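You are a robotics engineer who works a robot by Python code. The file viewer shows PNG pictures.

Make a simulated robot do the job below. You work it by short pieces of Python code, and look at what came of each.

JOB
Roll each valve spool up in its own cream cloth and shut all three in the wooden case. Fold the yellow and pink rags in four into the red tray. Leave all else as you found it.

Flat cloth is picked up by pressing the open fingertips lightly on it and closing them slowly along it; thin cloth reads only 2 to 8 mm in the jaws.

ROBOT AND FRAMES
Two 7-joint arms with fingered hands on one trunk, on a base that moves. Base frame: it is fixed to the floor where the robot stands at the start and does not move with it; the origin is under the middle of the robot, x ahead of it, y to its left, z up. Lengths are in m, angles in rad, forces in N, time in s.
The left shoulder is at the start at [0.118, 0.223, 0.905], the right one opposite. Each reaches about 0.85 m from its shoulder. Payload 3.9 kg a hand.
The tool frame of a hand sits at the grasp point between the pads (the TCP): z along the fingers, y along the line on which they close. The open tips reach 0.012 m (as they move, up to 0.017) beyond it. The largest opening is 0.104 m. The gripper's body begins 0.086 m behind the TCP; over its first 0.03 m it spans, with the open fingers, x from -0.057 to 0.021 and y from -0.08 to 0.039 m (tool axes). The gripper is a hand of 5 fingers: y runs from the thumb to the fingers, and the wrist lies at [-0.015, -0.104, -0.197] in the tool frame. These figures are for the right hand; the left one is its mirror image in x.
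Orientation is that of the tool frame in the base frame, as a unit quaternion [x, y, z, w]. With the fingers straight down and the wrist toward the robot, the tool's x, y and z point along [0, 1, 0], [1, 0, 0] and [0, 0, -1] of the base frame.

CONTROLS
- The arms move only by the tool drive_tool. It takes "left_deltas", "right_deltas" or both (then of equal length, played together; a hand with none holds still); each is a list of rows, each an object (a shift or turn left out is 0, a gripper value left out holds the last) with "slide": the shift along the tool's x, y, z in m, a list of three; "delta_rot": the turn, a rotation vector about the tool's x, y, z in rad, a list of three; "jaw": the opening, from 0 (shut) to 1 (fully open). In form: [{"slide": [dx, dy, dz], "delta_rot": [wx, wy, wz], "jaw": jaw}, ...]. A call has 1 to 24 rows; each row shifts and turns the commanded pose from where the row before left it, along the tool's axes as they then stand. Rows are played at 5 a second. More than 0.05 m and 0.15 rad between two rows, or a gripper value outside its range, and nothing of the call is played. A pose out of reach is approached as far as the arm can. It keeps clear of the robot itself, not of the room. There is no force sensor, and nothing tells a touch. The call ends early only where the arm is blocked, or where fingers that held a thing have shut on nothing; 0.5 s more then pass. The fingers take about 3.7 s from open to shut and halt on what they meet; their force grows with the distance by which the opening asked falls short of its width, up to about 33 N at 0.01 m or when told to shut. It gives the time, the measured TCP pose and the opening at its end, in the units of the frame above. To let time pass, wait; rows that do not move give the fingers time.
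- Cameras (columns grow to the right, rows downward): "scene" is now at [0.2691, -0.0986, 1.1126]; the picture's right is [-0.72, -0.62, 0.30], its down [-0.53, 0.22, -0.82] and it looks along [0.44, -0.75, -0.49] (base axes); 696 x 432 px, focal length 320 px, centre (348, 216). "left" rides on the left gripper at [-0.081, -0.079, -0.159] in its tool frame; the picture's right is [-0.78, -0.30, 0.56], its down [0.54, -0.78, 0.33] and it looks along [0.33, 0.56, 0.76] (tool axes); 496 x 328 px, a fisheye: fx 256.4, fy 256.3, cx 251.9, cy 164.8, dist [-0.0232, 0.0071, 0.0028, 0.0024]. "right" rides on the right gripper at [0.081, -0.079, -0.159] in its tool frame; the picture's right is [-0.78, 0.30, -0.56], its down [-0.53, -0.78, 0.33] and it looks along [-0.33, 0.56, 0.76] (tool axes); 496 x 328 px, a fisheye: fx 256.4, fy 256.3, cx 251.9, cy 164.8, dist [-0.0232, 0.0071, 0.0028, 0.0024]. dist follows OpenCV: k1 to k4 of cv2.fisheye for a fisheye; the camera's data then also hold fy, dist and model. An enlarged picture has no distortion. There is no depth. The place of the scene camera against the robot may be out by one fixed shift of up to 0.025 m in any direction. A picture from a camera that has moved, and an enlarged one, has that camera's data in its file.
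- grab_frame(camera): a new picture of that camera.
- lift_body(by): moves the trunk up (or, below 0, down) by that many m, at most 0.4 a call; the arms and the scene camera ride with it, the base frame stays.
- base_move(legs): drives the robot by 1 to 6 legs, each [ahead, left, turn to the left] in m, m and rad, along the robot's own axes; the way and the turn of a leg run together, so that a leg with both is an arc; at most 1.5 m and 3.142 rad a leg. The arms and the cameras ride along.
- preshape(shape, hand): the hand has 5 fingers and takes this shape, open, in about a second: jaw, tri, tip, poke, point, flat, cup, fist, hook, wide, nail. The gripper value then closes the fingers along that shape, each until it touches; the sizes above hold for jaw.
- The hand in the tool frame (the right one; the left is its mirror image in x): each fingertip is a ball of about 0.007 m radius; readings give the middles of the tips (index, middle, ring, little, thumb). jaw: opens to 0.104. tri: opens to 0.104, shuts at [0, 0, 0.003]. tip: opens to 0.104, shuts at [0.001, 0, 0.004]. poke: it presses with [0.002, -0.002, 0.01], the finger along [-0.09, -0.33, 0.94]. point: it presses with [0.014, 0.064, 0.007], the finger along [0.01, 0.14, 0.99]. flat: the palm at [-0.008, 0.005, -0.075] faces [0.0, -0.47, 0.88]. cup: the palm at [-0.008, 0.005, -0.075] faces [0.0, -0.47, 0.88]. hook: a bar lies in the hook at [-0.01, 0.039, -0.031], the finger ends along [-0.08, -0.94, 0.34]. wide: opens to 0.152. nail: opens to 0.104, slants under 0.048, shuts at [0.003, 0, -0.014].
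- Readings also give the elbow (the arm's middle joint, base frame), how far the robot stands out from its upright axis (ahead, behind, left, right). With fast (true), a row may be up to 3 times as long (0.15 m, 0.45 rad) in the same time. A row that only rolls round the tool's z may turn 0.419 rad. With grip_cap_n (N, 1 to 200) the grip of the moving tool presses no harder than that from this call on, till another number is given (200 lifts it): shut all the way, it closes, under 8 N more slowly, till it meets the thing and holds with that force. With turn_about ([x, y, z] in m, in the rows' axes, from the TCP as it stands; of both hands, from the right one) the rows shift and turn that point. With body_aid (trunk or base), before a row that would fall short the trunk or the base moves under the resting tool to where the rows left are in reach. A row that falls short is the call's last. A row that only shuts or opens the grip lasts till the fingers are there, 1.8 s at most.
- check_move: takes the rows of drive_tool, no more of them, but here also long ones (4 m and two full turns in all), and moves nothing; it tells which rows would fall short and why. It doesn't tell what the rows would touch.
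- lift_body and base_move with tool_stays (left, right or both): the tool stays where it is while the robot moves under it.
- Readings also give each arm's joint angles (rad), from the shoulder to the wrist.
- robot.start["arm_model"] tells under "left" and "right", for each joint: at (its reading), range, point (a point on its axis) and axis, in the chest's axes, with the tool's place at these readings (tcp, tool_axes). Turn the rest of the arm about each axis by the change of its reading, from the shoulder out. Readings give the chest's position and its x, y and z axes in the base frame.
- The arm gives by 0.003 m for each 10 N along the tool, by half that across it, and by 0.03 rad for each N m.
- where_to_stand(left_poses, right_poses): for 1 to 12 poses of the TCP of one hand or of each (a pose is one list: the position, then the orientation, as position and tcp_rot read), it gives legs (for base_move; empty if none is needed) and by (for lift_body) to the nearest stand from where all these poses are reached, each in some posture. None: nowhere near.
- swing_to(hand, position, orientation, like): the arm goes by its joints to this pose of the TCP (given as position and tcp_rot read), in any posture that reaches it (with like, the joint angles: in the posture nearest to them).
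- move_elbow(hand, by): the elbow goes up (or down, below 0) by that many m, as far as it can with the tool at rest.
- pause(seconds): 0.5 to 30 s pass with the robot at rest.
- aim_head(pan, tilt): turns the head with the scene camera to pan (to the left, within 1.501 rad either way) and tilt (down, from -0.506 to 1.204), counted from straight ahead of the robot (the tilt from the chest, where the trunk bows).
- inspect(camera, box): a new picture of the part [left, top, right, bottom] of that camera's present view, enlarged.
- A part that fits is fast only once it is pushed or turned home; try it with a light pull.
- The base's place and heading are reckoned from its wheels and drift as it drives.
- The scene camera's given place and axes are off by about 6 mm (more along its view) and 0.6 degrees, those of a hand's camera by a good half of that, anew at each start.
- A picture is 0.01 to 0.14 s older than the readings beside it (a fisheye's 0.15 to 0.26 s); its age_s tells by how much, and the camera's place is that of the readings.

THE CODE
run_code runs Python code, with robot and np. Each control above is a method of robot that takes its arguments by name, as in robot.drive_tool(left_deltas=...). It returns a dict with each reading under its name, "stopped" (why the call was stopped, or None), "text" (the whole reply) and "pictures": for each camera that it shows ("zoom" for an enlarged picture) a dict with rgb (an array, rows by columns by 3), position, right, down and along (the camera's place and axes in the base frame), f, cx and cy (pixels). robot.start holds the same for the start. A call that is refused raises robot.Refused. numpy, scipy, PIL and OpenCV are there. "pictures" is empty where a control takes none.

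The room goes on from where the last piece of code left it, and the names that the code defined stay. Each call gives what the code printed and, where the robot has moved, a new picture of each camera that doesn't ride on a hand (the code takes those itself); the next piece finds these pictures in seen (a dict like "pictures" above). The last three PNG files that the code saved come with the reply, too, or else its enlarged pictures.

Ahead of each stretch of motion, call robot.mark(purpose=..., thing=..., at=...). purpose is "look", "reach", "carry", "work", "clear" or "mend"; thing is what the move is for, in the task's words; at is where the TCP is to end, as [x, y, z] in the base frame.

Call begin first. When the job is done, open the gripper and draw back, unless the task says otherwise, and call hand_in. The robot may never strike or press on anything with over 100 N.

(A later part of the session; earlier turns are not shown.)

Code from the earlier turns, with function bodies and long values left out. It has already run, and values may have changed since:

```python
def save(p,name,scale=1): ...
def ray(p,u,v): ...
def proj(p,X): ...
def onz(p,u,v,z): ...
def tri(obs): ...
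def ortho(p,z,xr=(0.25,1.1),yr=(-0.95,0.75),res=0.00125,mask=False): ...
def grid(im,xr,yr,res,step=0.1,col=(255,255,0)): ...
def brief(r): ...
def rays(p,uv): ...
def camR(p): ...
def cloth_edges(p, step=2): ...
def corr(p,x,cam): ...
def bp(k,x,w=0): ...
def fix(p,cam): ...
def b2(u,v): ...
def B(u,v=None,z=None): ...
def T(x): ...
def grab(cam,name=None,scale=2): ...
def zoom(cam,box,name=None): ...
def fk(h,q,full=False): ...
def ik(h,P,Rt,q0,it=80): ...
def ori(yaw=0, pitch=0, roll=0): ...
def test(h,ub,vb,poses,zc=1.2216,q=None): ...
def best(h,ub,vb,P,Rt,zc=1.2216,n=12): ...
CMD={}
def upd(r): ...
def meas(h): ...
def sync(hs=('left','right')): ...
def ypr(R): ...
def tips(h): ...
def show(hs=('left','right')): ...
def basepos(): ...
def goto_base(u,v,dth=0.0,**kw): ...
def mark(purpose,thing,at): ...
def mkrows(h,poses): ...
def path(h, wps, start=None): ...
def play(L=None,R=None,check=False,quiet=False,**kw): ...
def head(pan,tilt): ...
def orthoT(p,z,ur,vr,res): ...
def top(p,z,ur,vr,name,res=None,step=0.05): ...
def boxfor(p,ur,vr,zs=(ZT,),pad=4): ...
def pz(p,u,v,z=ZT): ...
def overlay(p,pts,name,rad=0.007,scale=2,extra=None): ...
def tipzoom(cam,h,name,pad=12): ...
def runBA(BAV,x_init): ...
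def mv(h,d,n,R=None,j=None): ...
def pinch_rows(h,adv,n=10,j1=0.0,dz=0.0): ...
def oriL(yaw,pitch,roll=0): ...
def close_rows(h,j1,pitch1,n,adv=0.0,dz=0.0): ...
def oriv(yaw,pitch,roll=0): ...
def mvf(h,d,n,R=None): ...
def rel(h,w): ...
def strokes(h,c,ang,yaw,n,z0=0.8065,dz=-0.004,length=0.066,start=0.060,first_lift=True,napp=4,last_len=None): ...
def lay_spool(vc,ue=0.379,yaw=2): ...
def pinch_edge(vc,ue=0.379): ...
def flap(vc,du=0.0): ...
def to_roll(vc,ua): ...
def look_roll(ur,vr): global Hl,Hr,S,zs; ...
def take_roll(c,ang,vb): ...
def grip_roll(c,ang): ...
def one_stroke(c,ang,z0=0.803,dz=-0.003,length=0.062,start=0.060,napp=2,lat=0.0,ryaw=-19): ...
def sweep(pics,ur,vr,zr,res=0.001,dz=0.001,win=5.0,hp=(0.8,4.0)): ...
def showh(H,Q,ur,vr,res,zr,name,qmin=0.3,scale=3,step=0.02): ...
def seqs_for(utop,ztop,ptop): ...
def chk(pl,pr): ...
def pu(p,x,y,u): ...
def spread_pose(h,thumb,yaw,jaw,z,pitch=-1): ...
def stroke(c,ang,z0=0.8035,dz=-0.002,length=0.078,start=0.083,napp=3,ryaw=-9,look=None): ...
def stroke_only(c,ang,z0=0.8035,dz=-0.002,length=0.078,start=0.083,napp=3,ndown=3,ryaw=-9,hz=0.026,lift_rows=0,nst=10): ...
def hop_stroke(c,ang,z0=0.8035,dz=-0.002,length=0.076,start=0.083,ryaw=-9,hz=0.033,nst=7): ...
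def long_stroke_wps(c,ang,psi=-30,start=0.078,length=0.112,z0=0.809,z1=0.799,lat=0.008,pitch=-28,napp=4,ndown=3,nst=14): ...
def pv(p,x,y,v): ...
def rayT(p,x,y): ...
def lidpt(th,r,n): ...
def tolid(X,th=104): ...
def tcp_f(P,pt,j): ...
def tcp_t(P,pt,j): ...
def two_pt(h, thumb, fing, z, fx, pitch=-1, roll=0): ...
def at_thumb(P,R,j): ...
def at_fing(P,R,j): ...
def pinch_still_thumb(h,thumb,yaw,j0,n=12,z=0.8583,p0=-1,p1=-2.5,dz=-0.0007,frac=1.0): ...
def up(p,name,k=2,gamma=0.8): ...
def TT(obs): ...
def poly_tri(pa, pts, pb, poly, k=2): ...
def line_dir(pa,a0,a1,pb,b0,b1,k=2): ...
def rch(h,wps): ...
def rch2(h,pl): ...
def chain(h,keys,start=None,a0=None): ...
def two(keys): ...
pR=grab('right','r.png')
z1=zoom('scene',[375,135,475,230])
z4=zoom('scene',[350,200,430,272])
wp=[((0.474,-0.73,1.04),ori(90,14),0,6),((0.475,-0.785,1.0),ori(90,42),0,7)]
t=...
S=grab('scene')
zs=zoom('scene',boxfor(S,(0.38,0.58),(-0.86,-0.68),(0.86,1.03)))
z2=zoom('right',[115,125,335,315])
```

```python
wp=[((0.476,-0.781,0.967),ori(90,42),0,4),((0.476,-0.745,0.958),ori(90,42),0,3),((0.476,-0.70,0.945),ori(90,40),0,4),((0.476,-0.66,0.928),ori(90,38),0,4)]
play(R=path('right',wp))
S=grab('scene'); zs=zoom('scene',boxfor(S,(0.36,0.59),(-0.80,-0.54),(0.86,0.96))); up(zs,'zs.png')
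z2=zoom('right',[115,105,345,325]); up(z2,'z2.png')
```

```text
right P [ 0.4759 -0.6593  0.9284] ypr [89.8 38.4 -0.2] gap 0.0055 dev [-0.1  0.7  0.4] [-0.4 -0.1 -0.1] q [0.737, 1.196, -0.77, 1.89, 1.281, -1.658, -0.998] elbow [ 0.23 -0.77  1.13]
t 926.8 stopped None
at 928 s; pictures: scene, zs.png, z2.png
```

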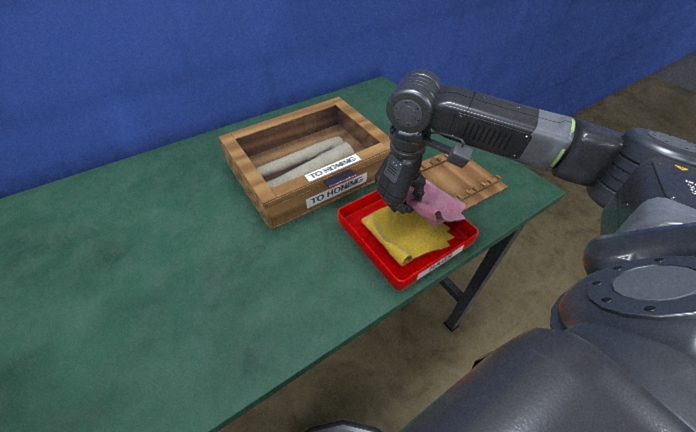

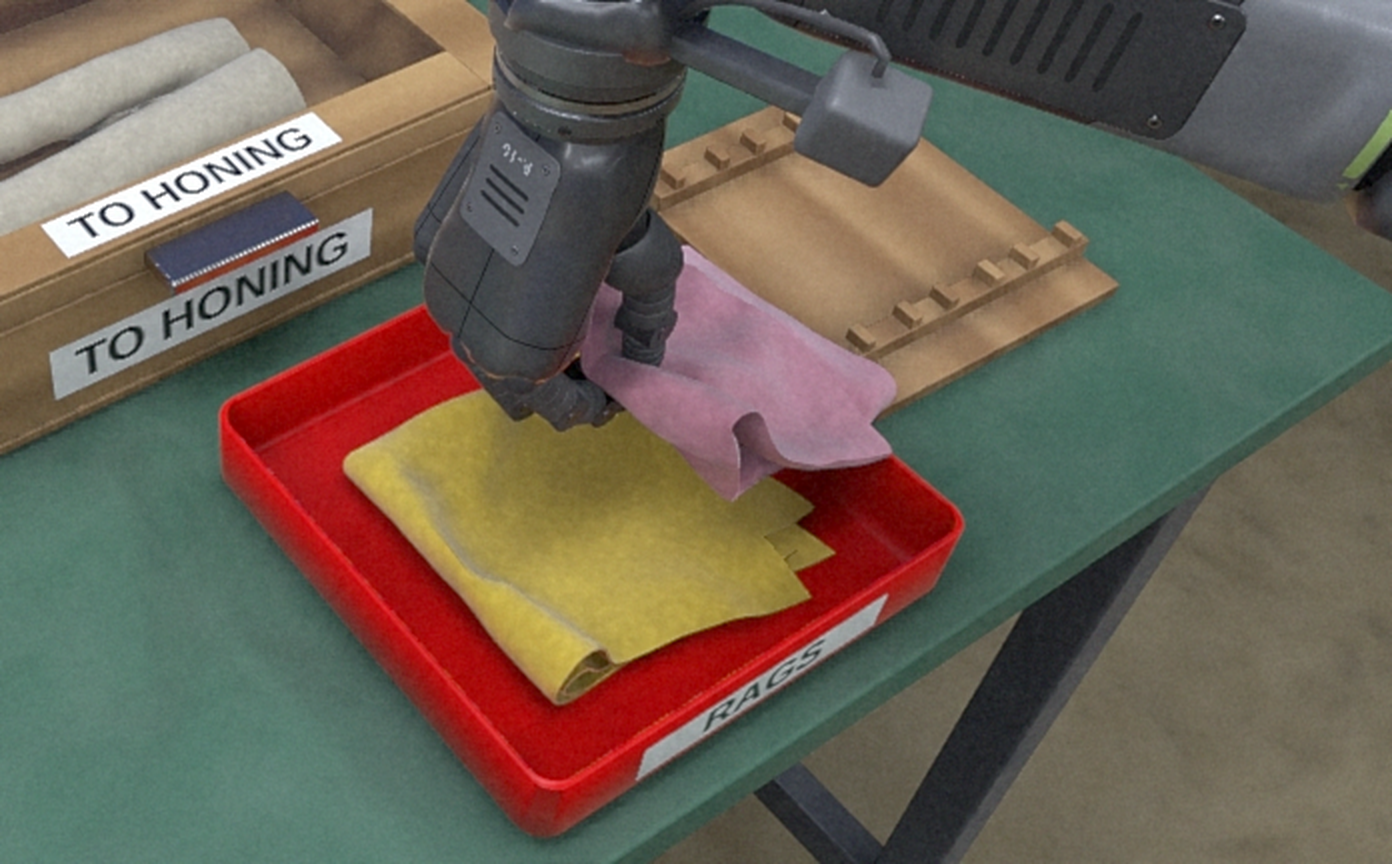

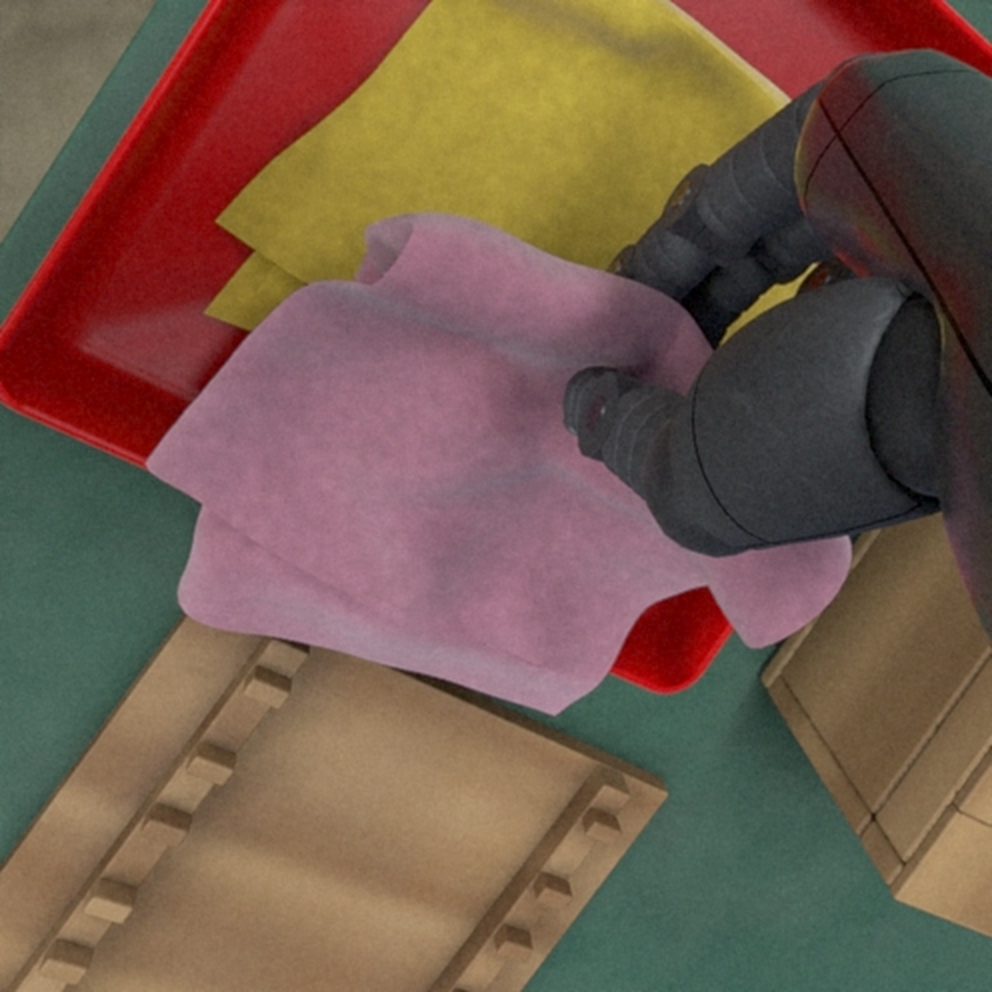

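```python
wp=[((0.476,-0.625,0.908),ori(90,38),0,4),((0.476,-0.601,0.894),ori(90,36),0,4)]
play(R=path('right',wp))
S=grab('scene'); zs=zoom('scene',boxfor(S,(0.36,0.59),(-0.76,-0.53),(0.86,0.93))); up(zs,'zs.png')
z2=zoom('right',[115,105,345,325]); up(z2,'z2.png')
```

```text
right P [ 0.4755 -0.6005  0.8948] ypr [89.6 36.4 -0.1] gap 0.0055 dev [-0.5  0.5  0.8] [-0.4 -0.1 -0.3] q [0.709, 1.073, -0.817, 1.929, 1.206, -1.641, -0.871] elbow [ 0.25 -0.75  1.1 ]
t 929.6 stopped None
at 930 s; pictures: scene, zs.png, z2.png
```

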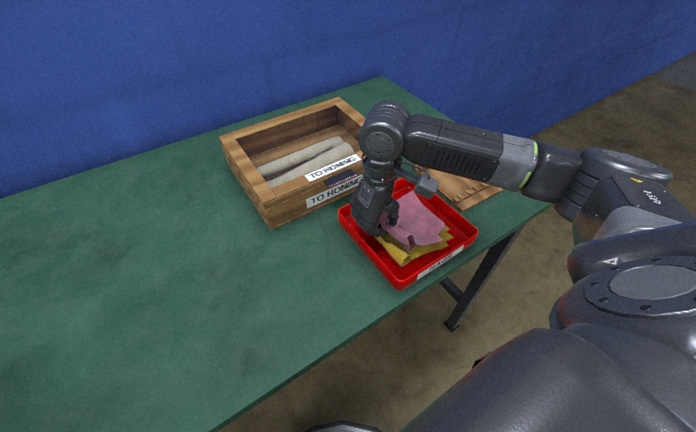

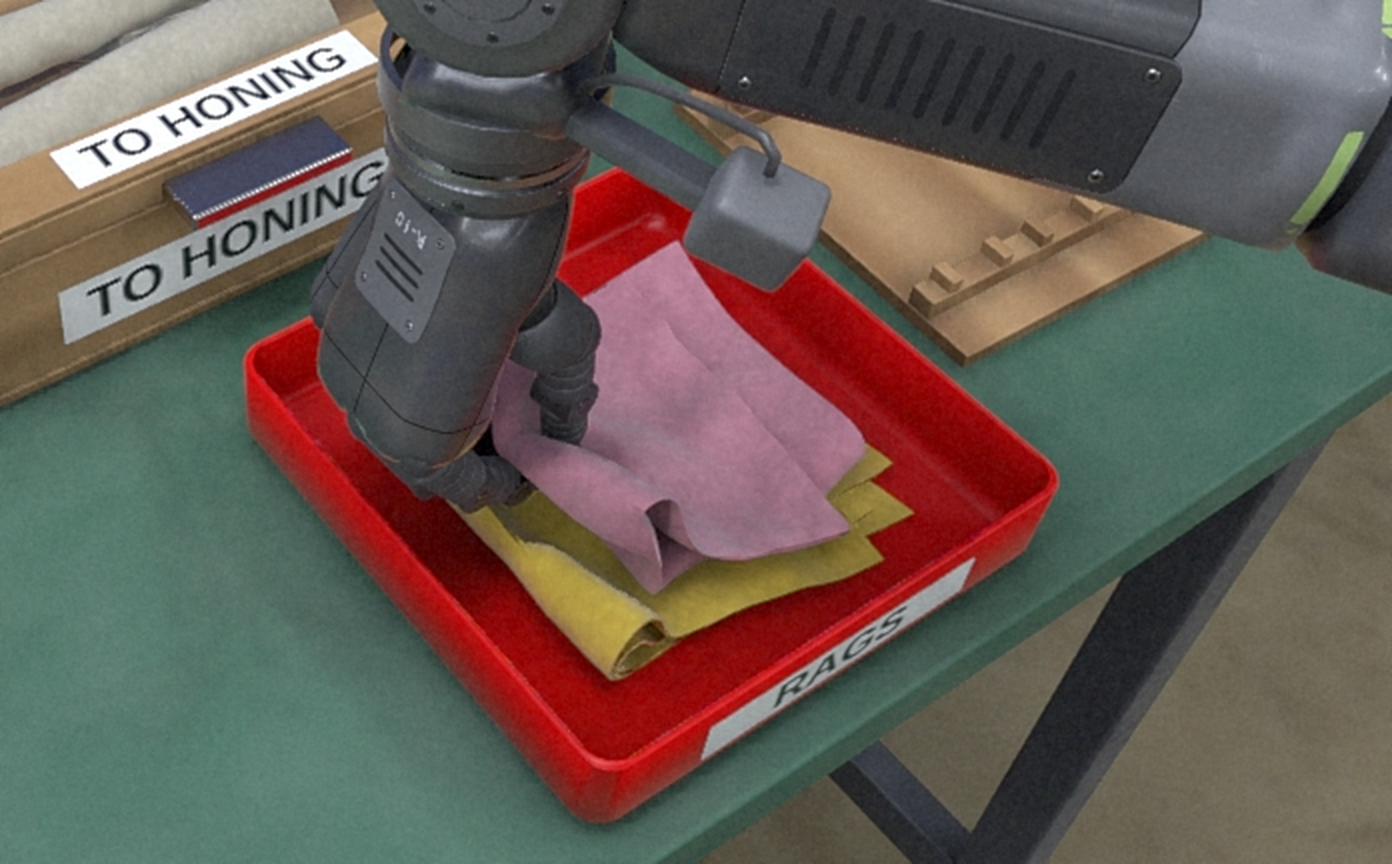

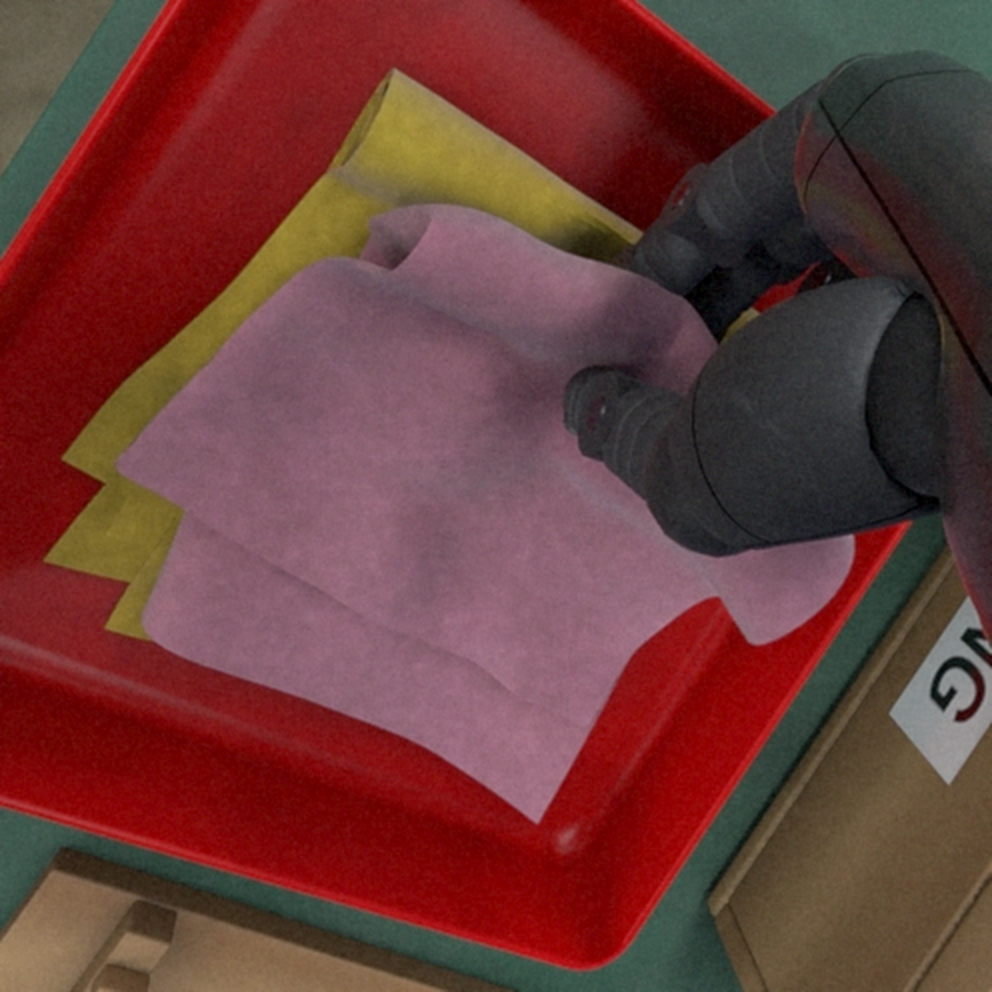

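```python
mark('clear','pink rag in the red tray',(0.476,-0.56,0.97))
play(R=path('right',[((0.476,-0.599,0.900),ori(90,30),0.27,7)]))
S=grab('scene'); zs=zoom('scene',boxfor(S,(0.36,0.59),(-0.76,-0.53),(0.86,0.93))); up(zs,'zs.png')
z2=zoom('right',[115,105,345,325]); up(z2,'z2.png')
```

```text
right P [ 0.4755 -0.5987  0.9007] ypr [89.7 30.2 -0.2] gap 0.029 dev [-0.5  0.3  0.7] [-0.2 -0.1 -0.2] q [0.682, 1.115, -0.763, 1.913, 1.318, -1.576, -0.929] elbow [ 0.24 -0.75  1.11]
t 931.5 stopped None
at 932 s; pictures: scene, zs.png, z2.png
```

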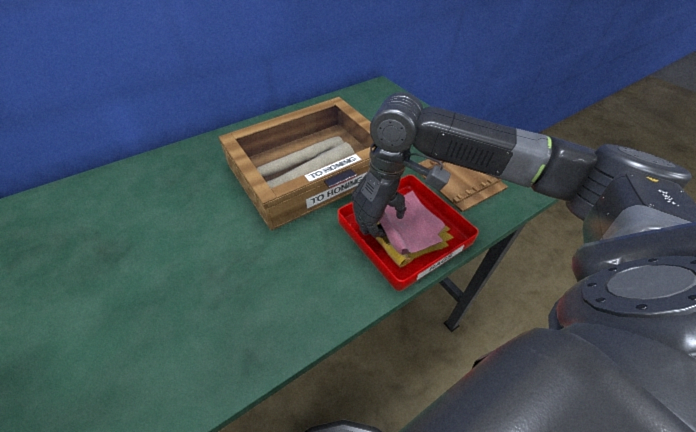

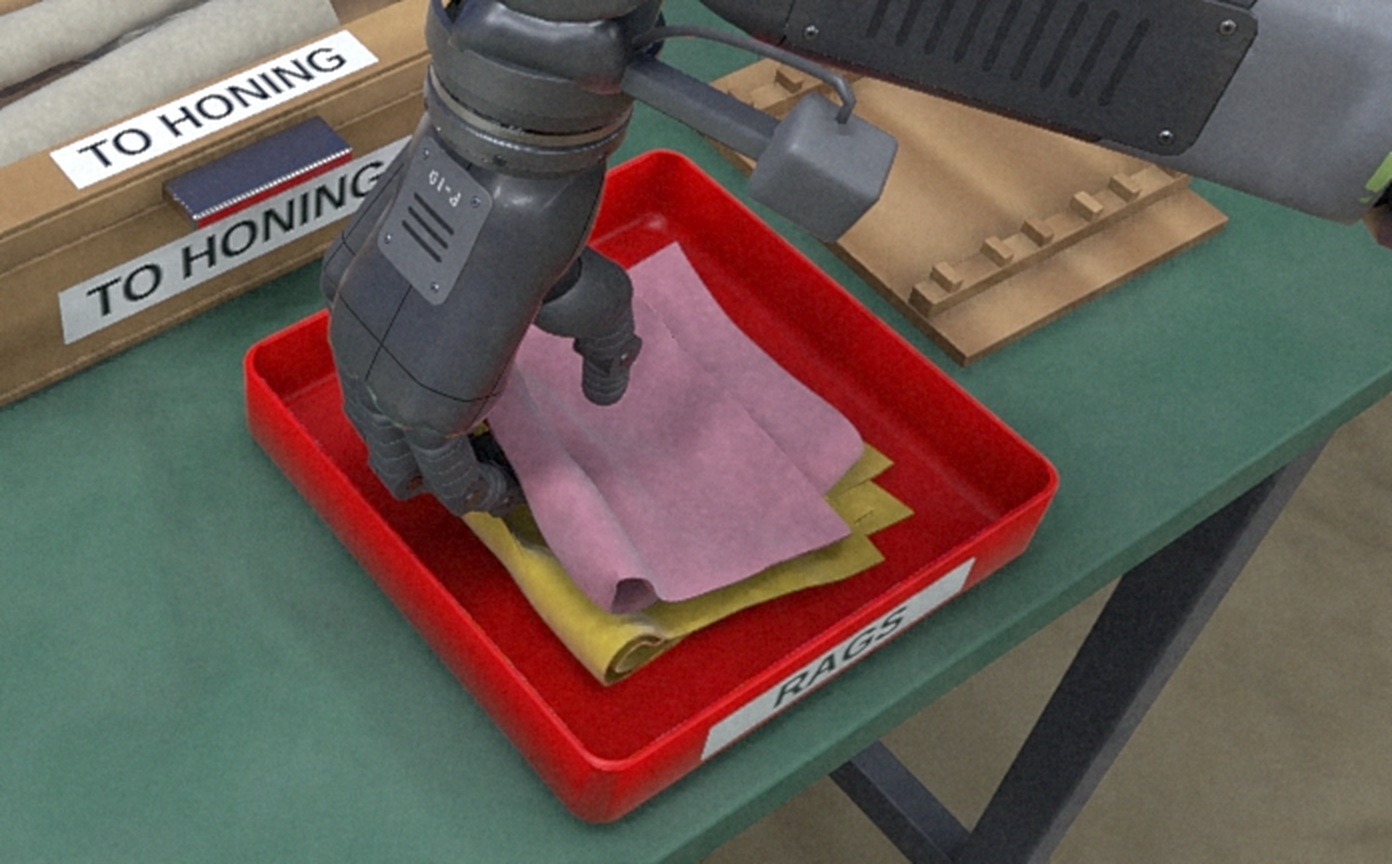

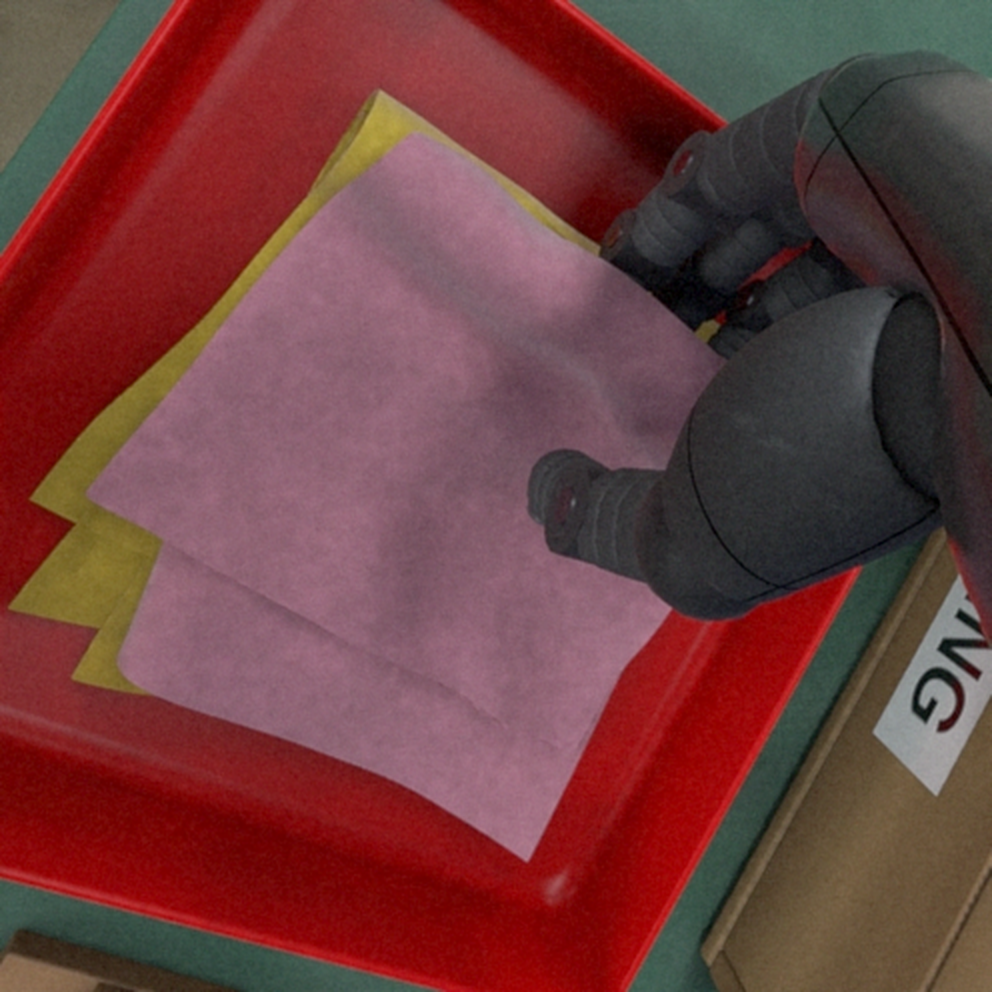

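```python
mark('clear','pink rag in the red tray',(0.46,-0.47,1.04))
play(R=path('right',[((0.476,-0.586,0.914),ori(90,24),0.3,4),((0.476,-0.565,0.955),ori(88,15),0.35,4),((0.45,-0.44,1.04),ori(60,5),0.5,9)]))
S=grab('scene','s.png'); zs=zoom('scene',boxfor(S,(0.36,0.59),(-0.76,-0.53),(0.86,0.90))); up(zs,'zs.png')
top(zs,0.872,(0.35,0.60),(-0.76,-0.50),'top.png',step=0.02)
pR=grab('right','r.png')
```

```text
right P [ 0.4494 -0.439   1.0405] ypr [59.9  4.9 -0.2] gap 0.051 dev [-0.6  1.   0.5] [ 0.  -0.3 -0.1] q [0.826, 1.063, -0.574, 2.286, 1.497, -1.457, -0.01] elbow [ 0.26 -0.75  1.12]
t 935.4 stopped None
at 935 s; pictures: scene, zs.png, top.png, r.png
```

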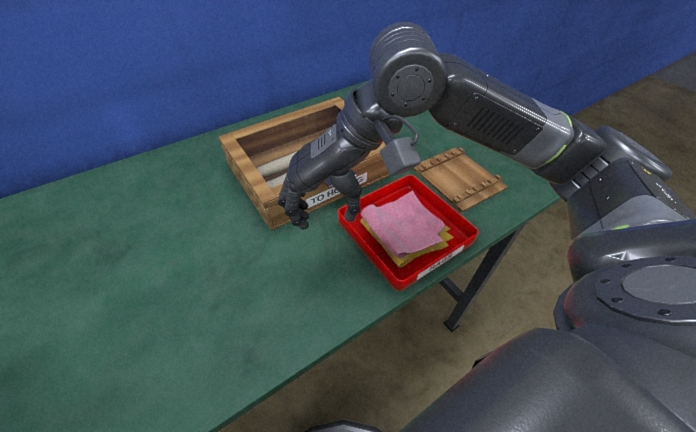

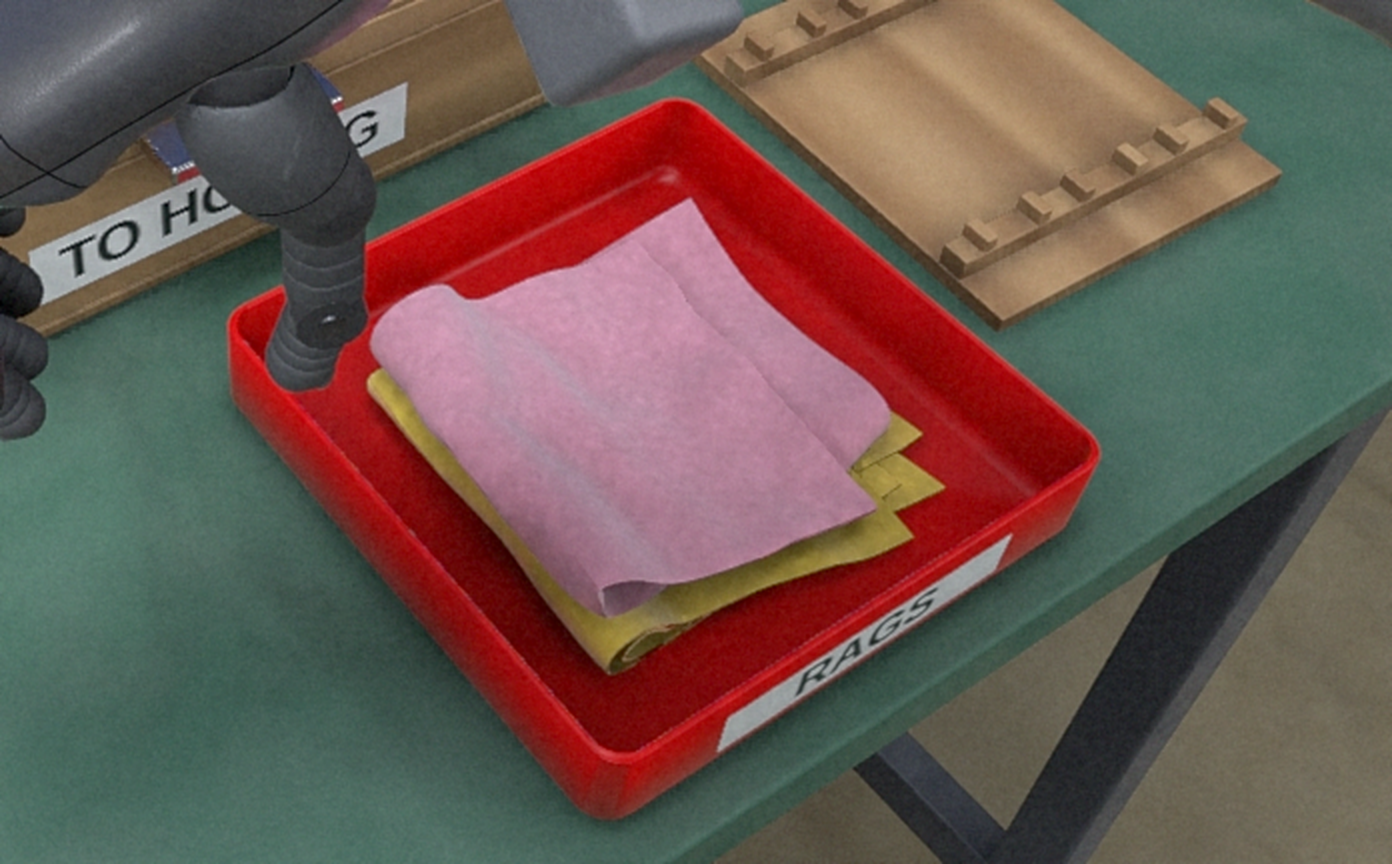

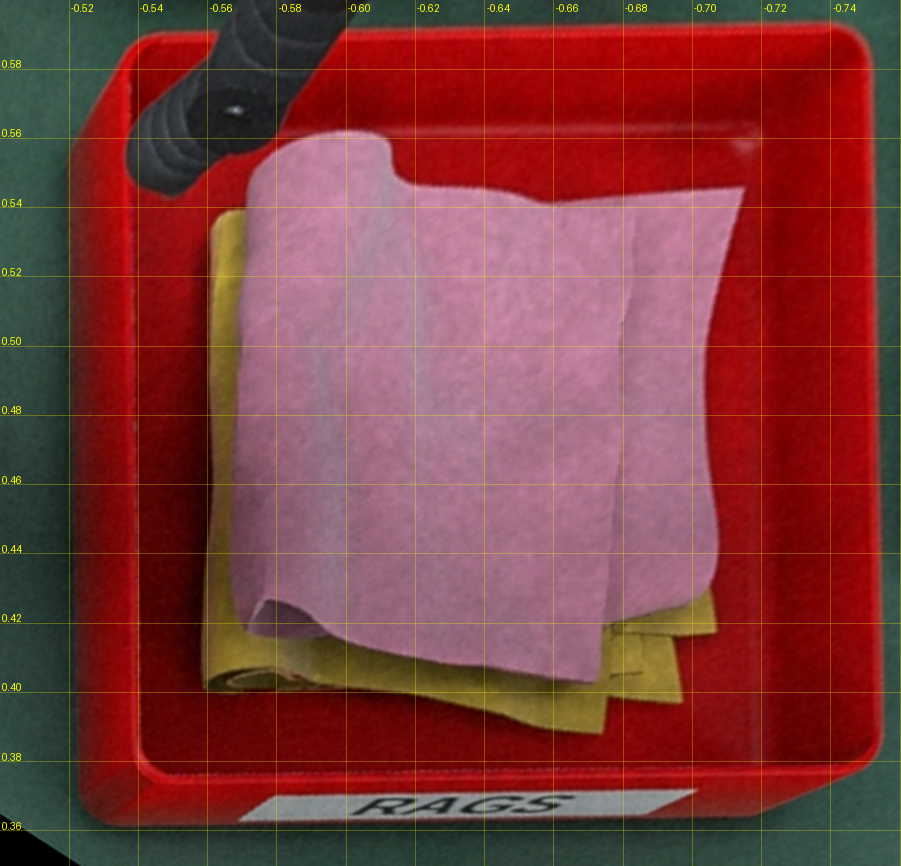

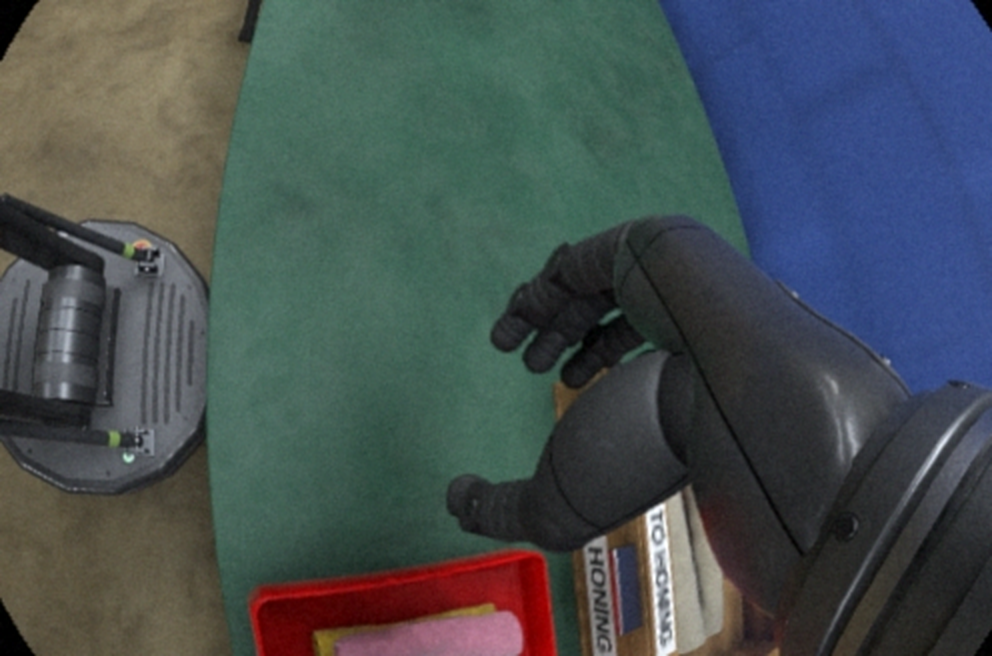

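```python
z2=zoom('right',[110,265,290,328]); up(z2,'z2.png',1)
mark('clear','hands away from the tray and the case',(0.44,-0.32,1.06))
pr=path('right',[((0.44,-0.32,1.06),ori(20,10),1.0,11)])
PL,RL=CMD['left']; pl=path('left',[(PL+[-0.05,0,0.04],RL,1.0,11)])
if chk(pl,pr): play(L=pl,R=pr)
S=grab('scene','s.png')
zc=zoom('scene',boxfor(S,(0.60,0.89),(-0.74,-0.39),(0.852,0.95))); up(zc,'zc.png')
zs=zoom('scene',boxfor(S,(0.36,0.62),(-0.93,-0.53),(0.86,0.90))); up(zs,'zs.png')
```

```text
every row is in reach
left P [0.4827 0.059  1.0407] ypr [-15.2   7.8   0.2] gap 0.0977 dev [ 0.2  2.4 -0.5] [-0.1  0.   0.2] q [2.105, 1.393, -2.023, 2.239, 1.389, -1.138, 0.616] elbow [0.19 0.3  1.25]
right P [ 0.44   -0.3191  1.0598] ypr [20.1  9.9 -0.3] gap 0.1041 dev [ 0.   0.9 -0.2] [-0.2 -0.2  0.1] q [1.306, 0.599, -1.07, 2.347, 1.161, -1.838, 1.199] elbow [ 0.4  -0.64  1.15]
t 938.7 stopped None
at 941 s; pictures: scene, s.png, zc.png, zs.png
```

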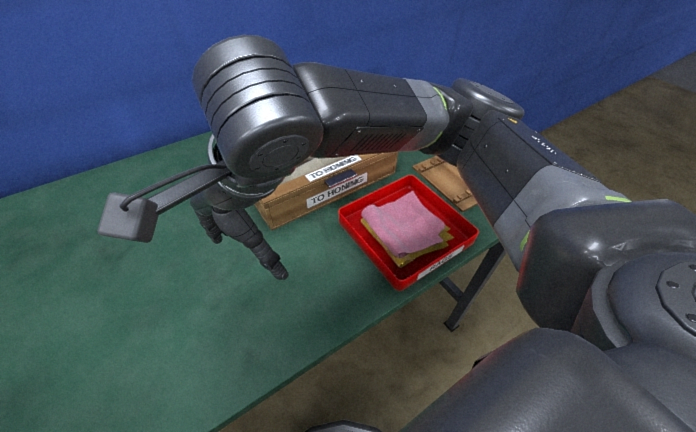

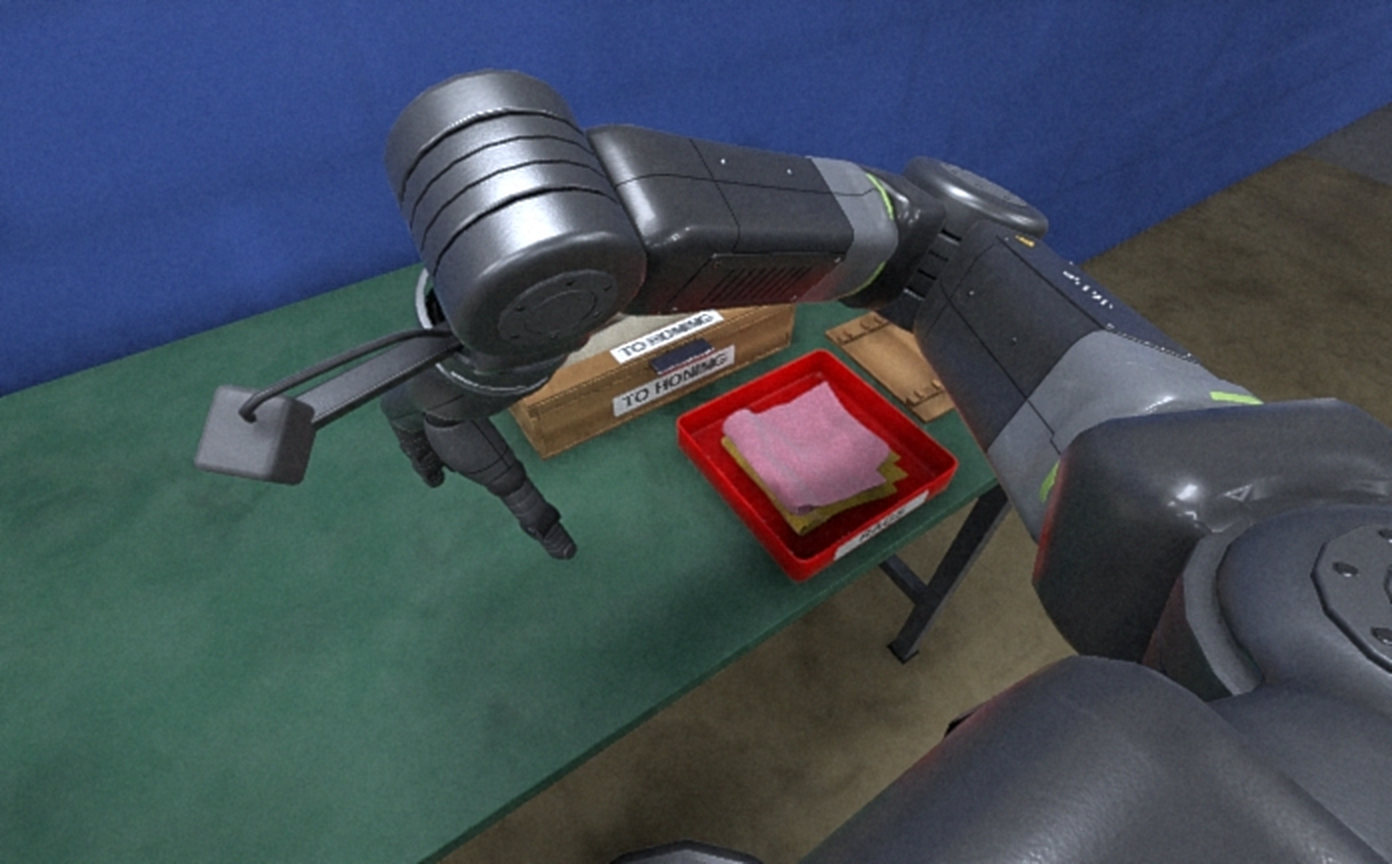

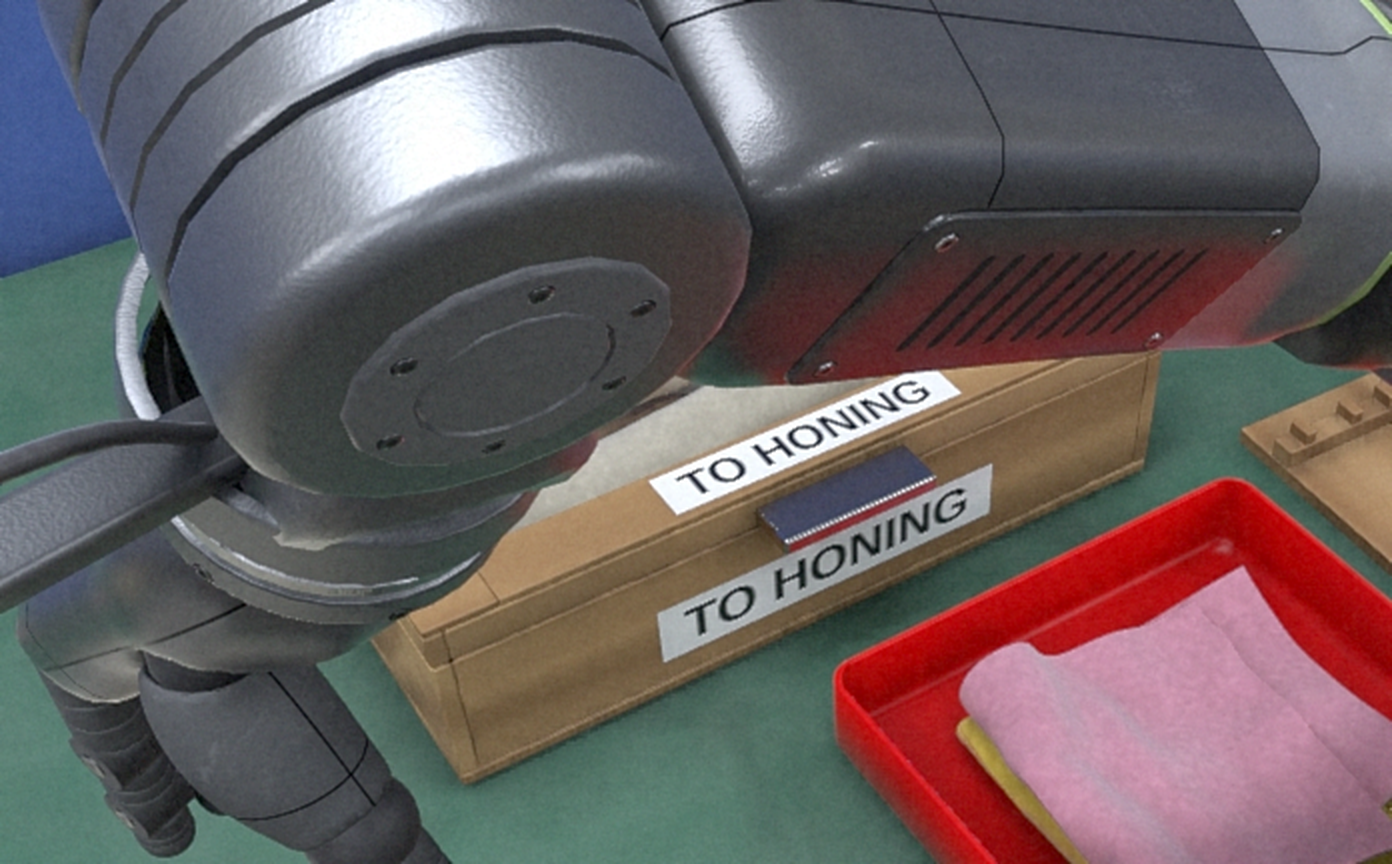

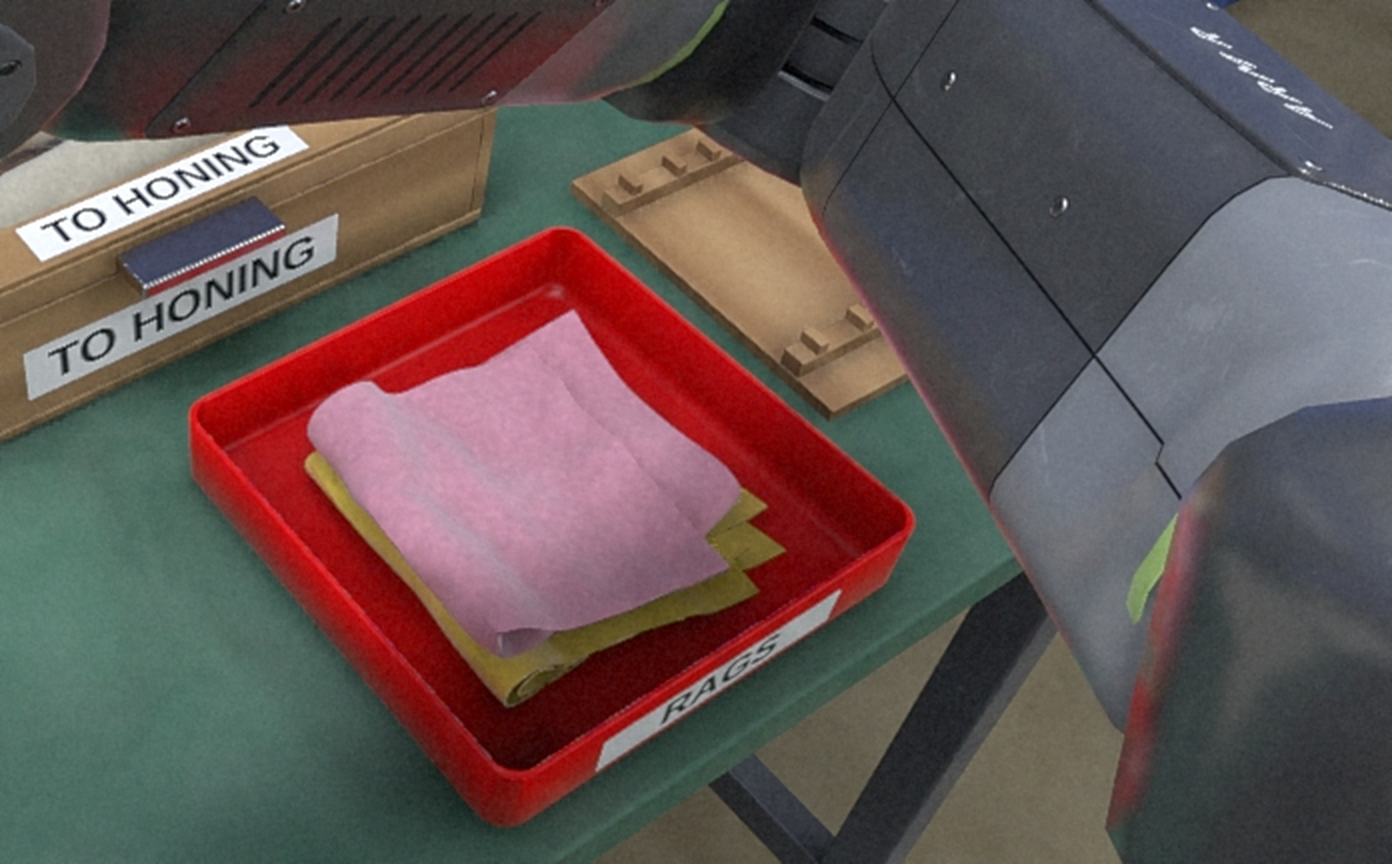

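```python
pR=grab('right','r.png'); pL=grab('left','l.png')
print(np.round(proj(pR,np.array([B(0.72,-0.56,0.88)]))),np.round(proj(pL,np.array([B(0.72,-0.56,0.88)]))))
z2=zoom('right',[300,190,480,328]); up(z2,'z2.png')
```

```text
[[355. 207.]] [[405. -70.]]
at 944 s; pictures: r.png, l.png, z2.png
```

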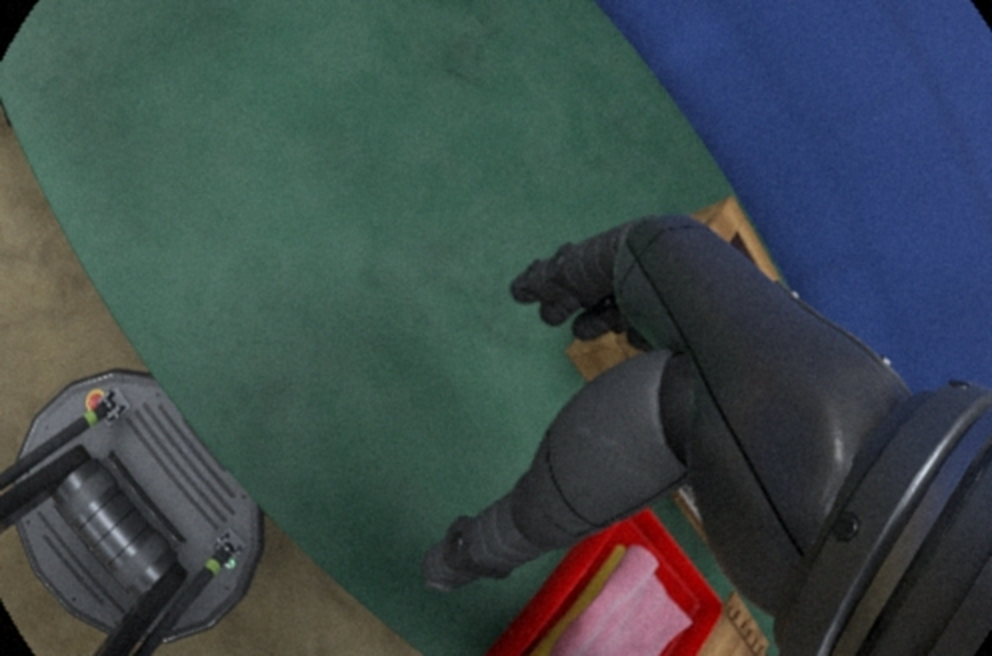

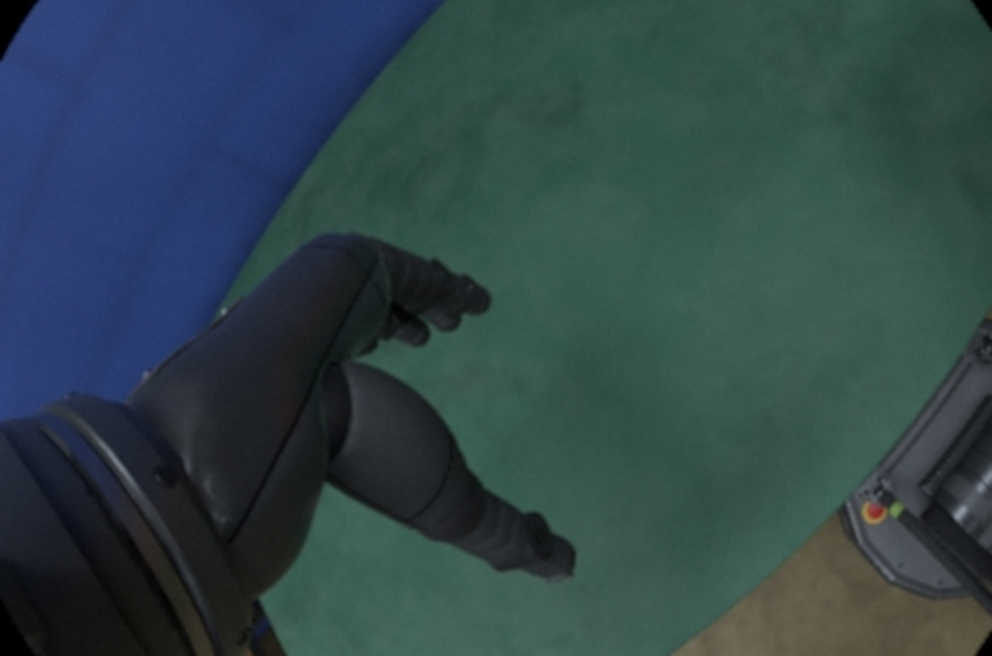

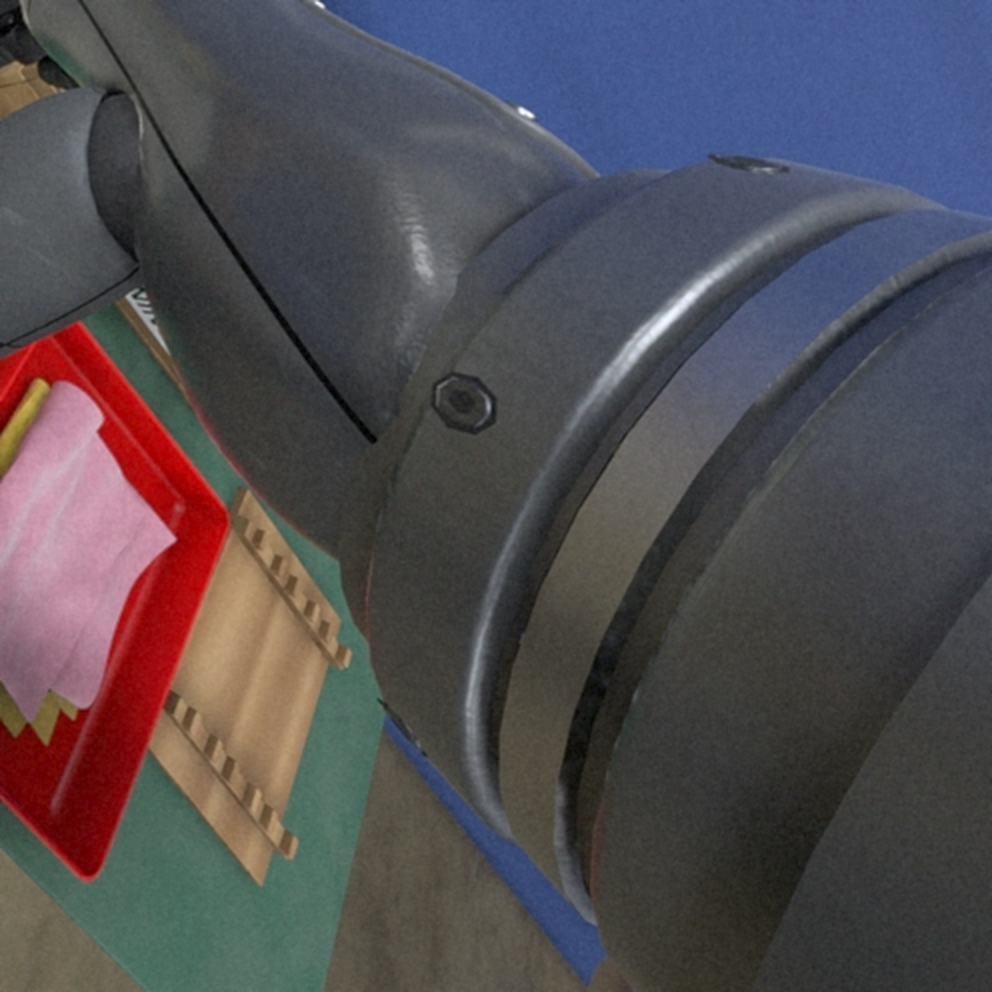

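Request:
hand_in()

```text
Handed in.
```

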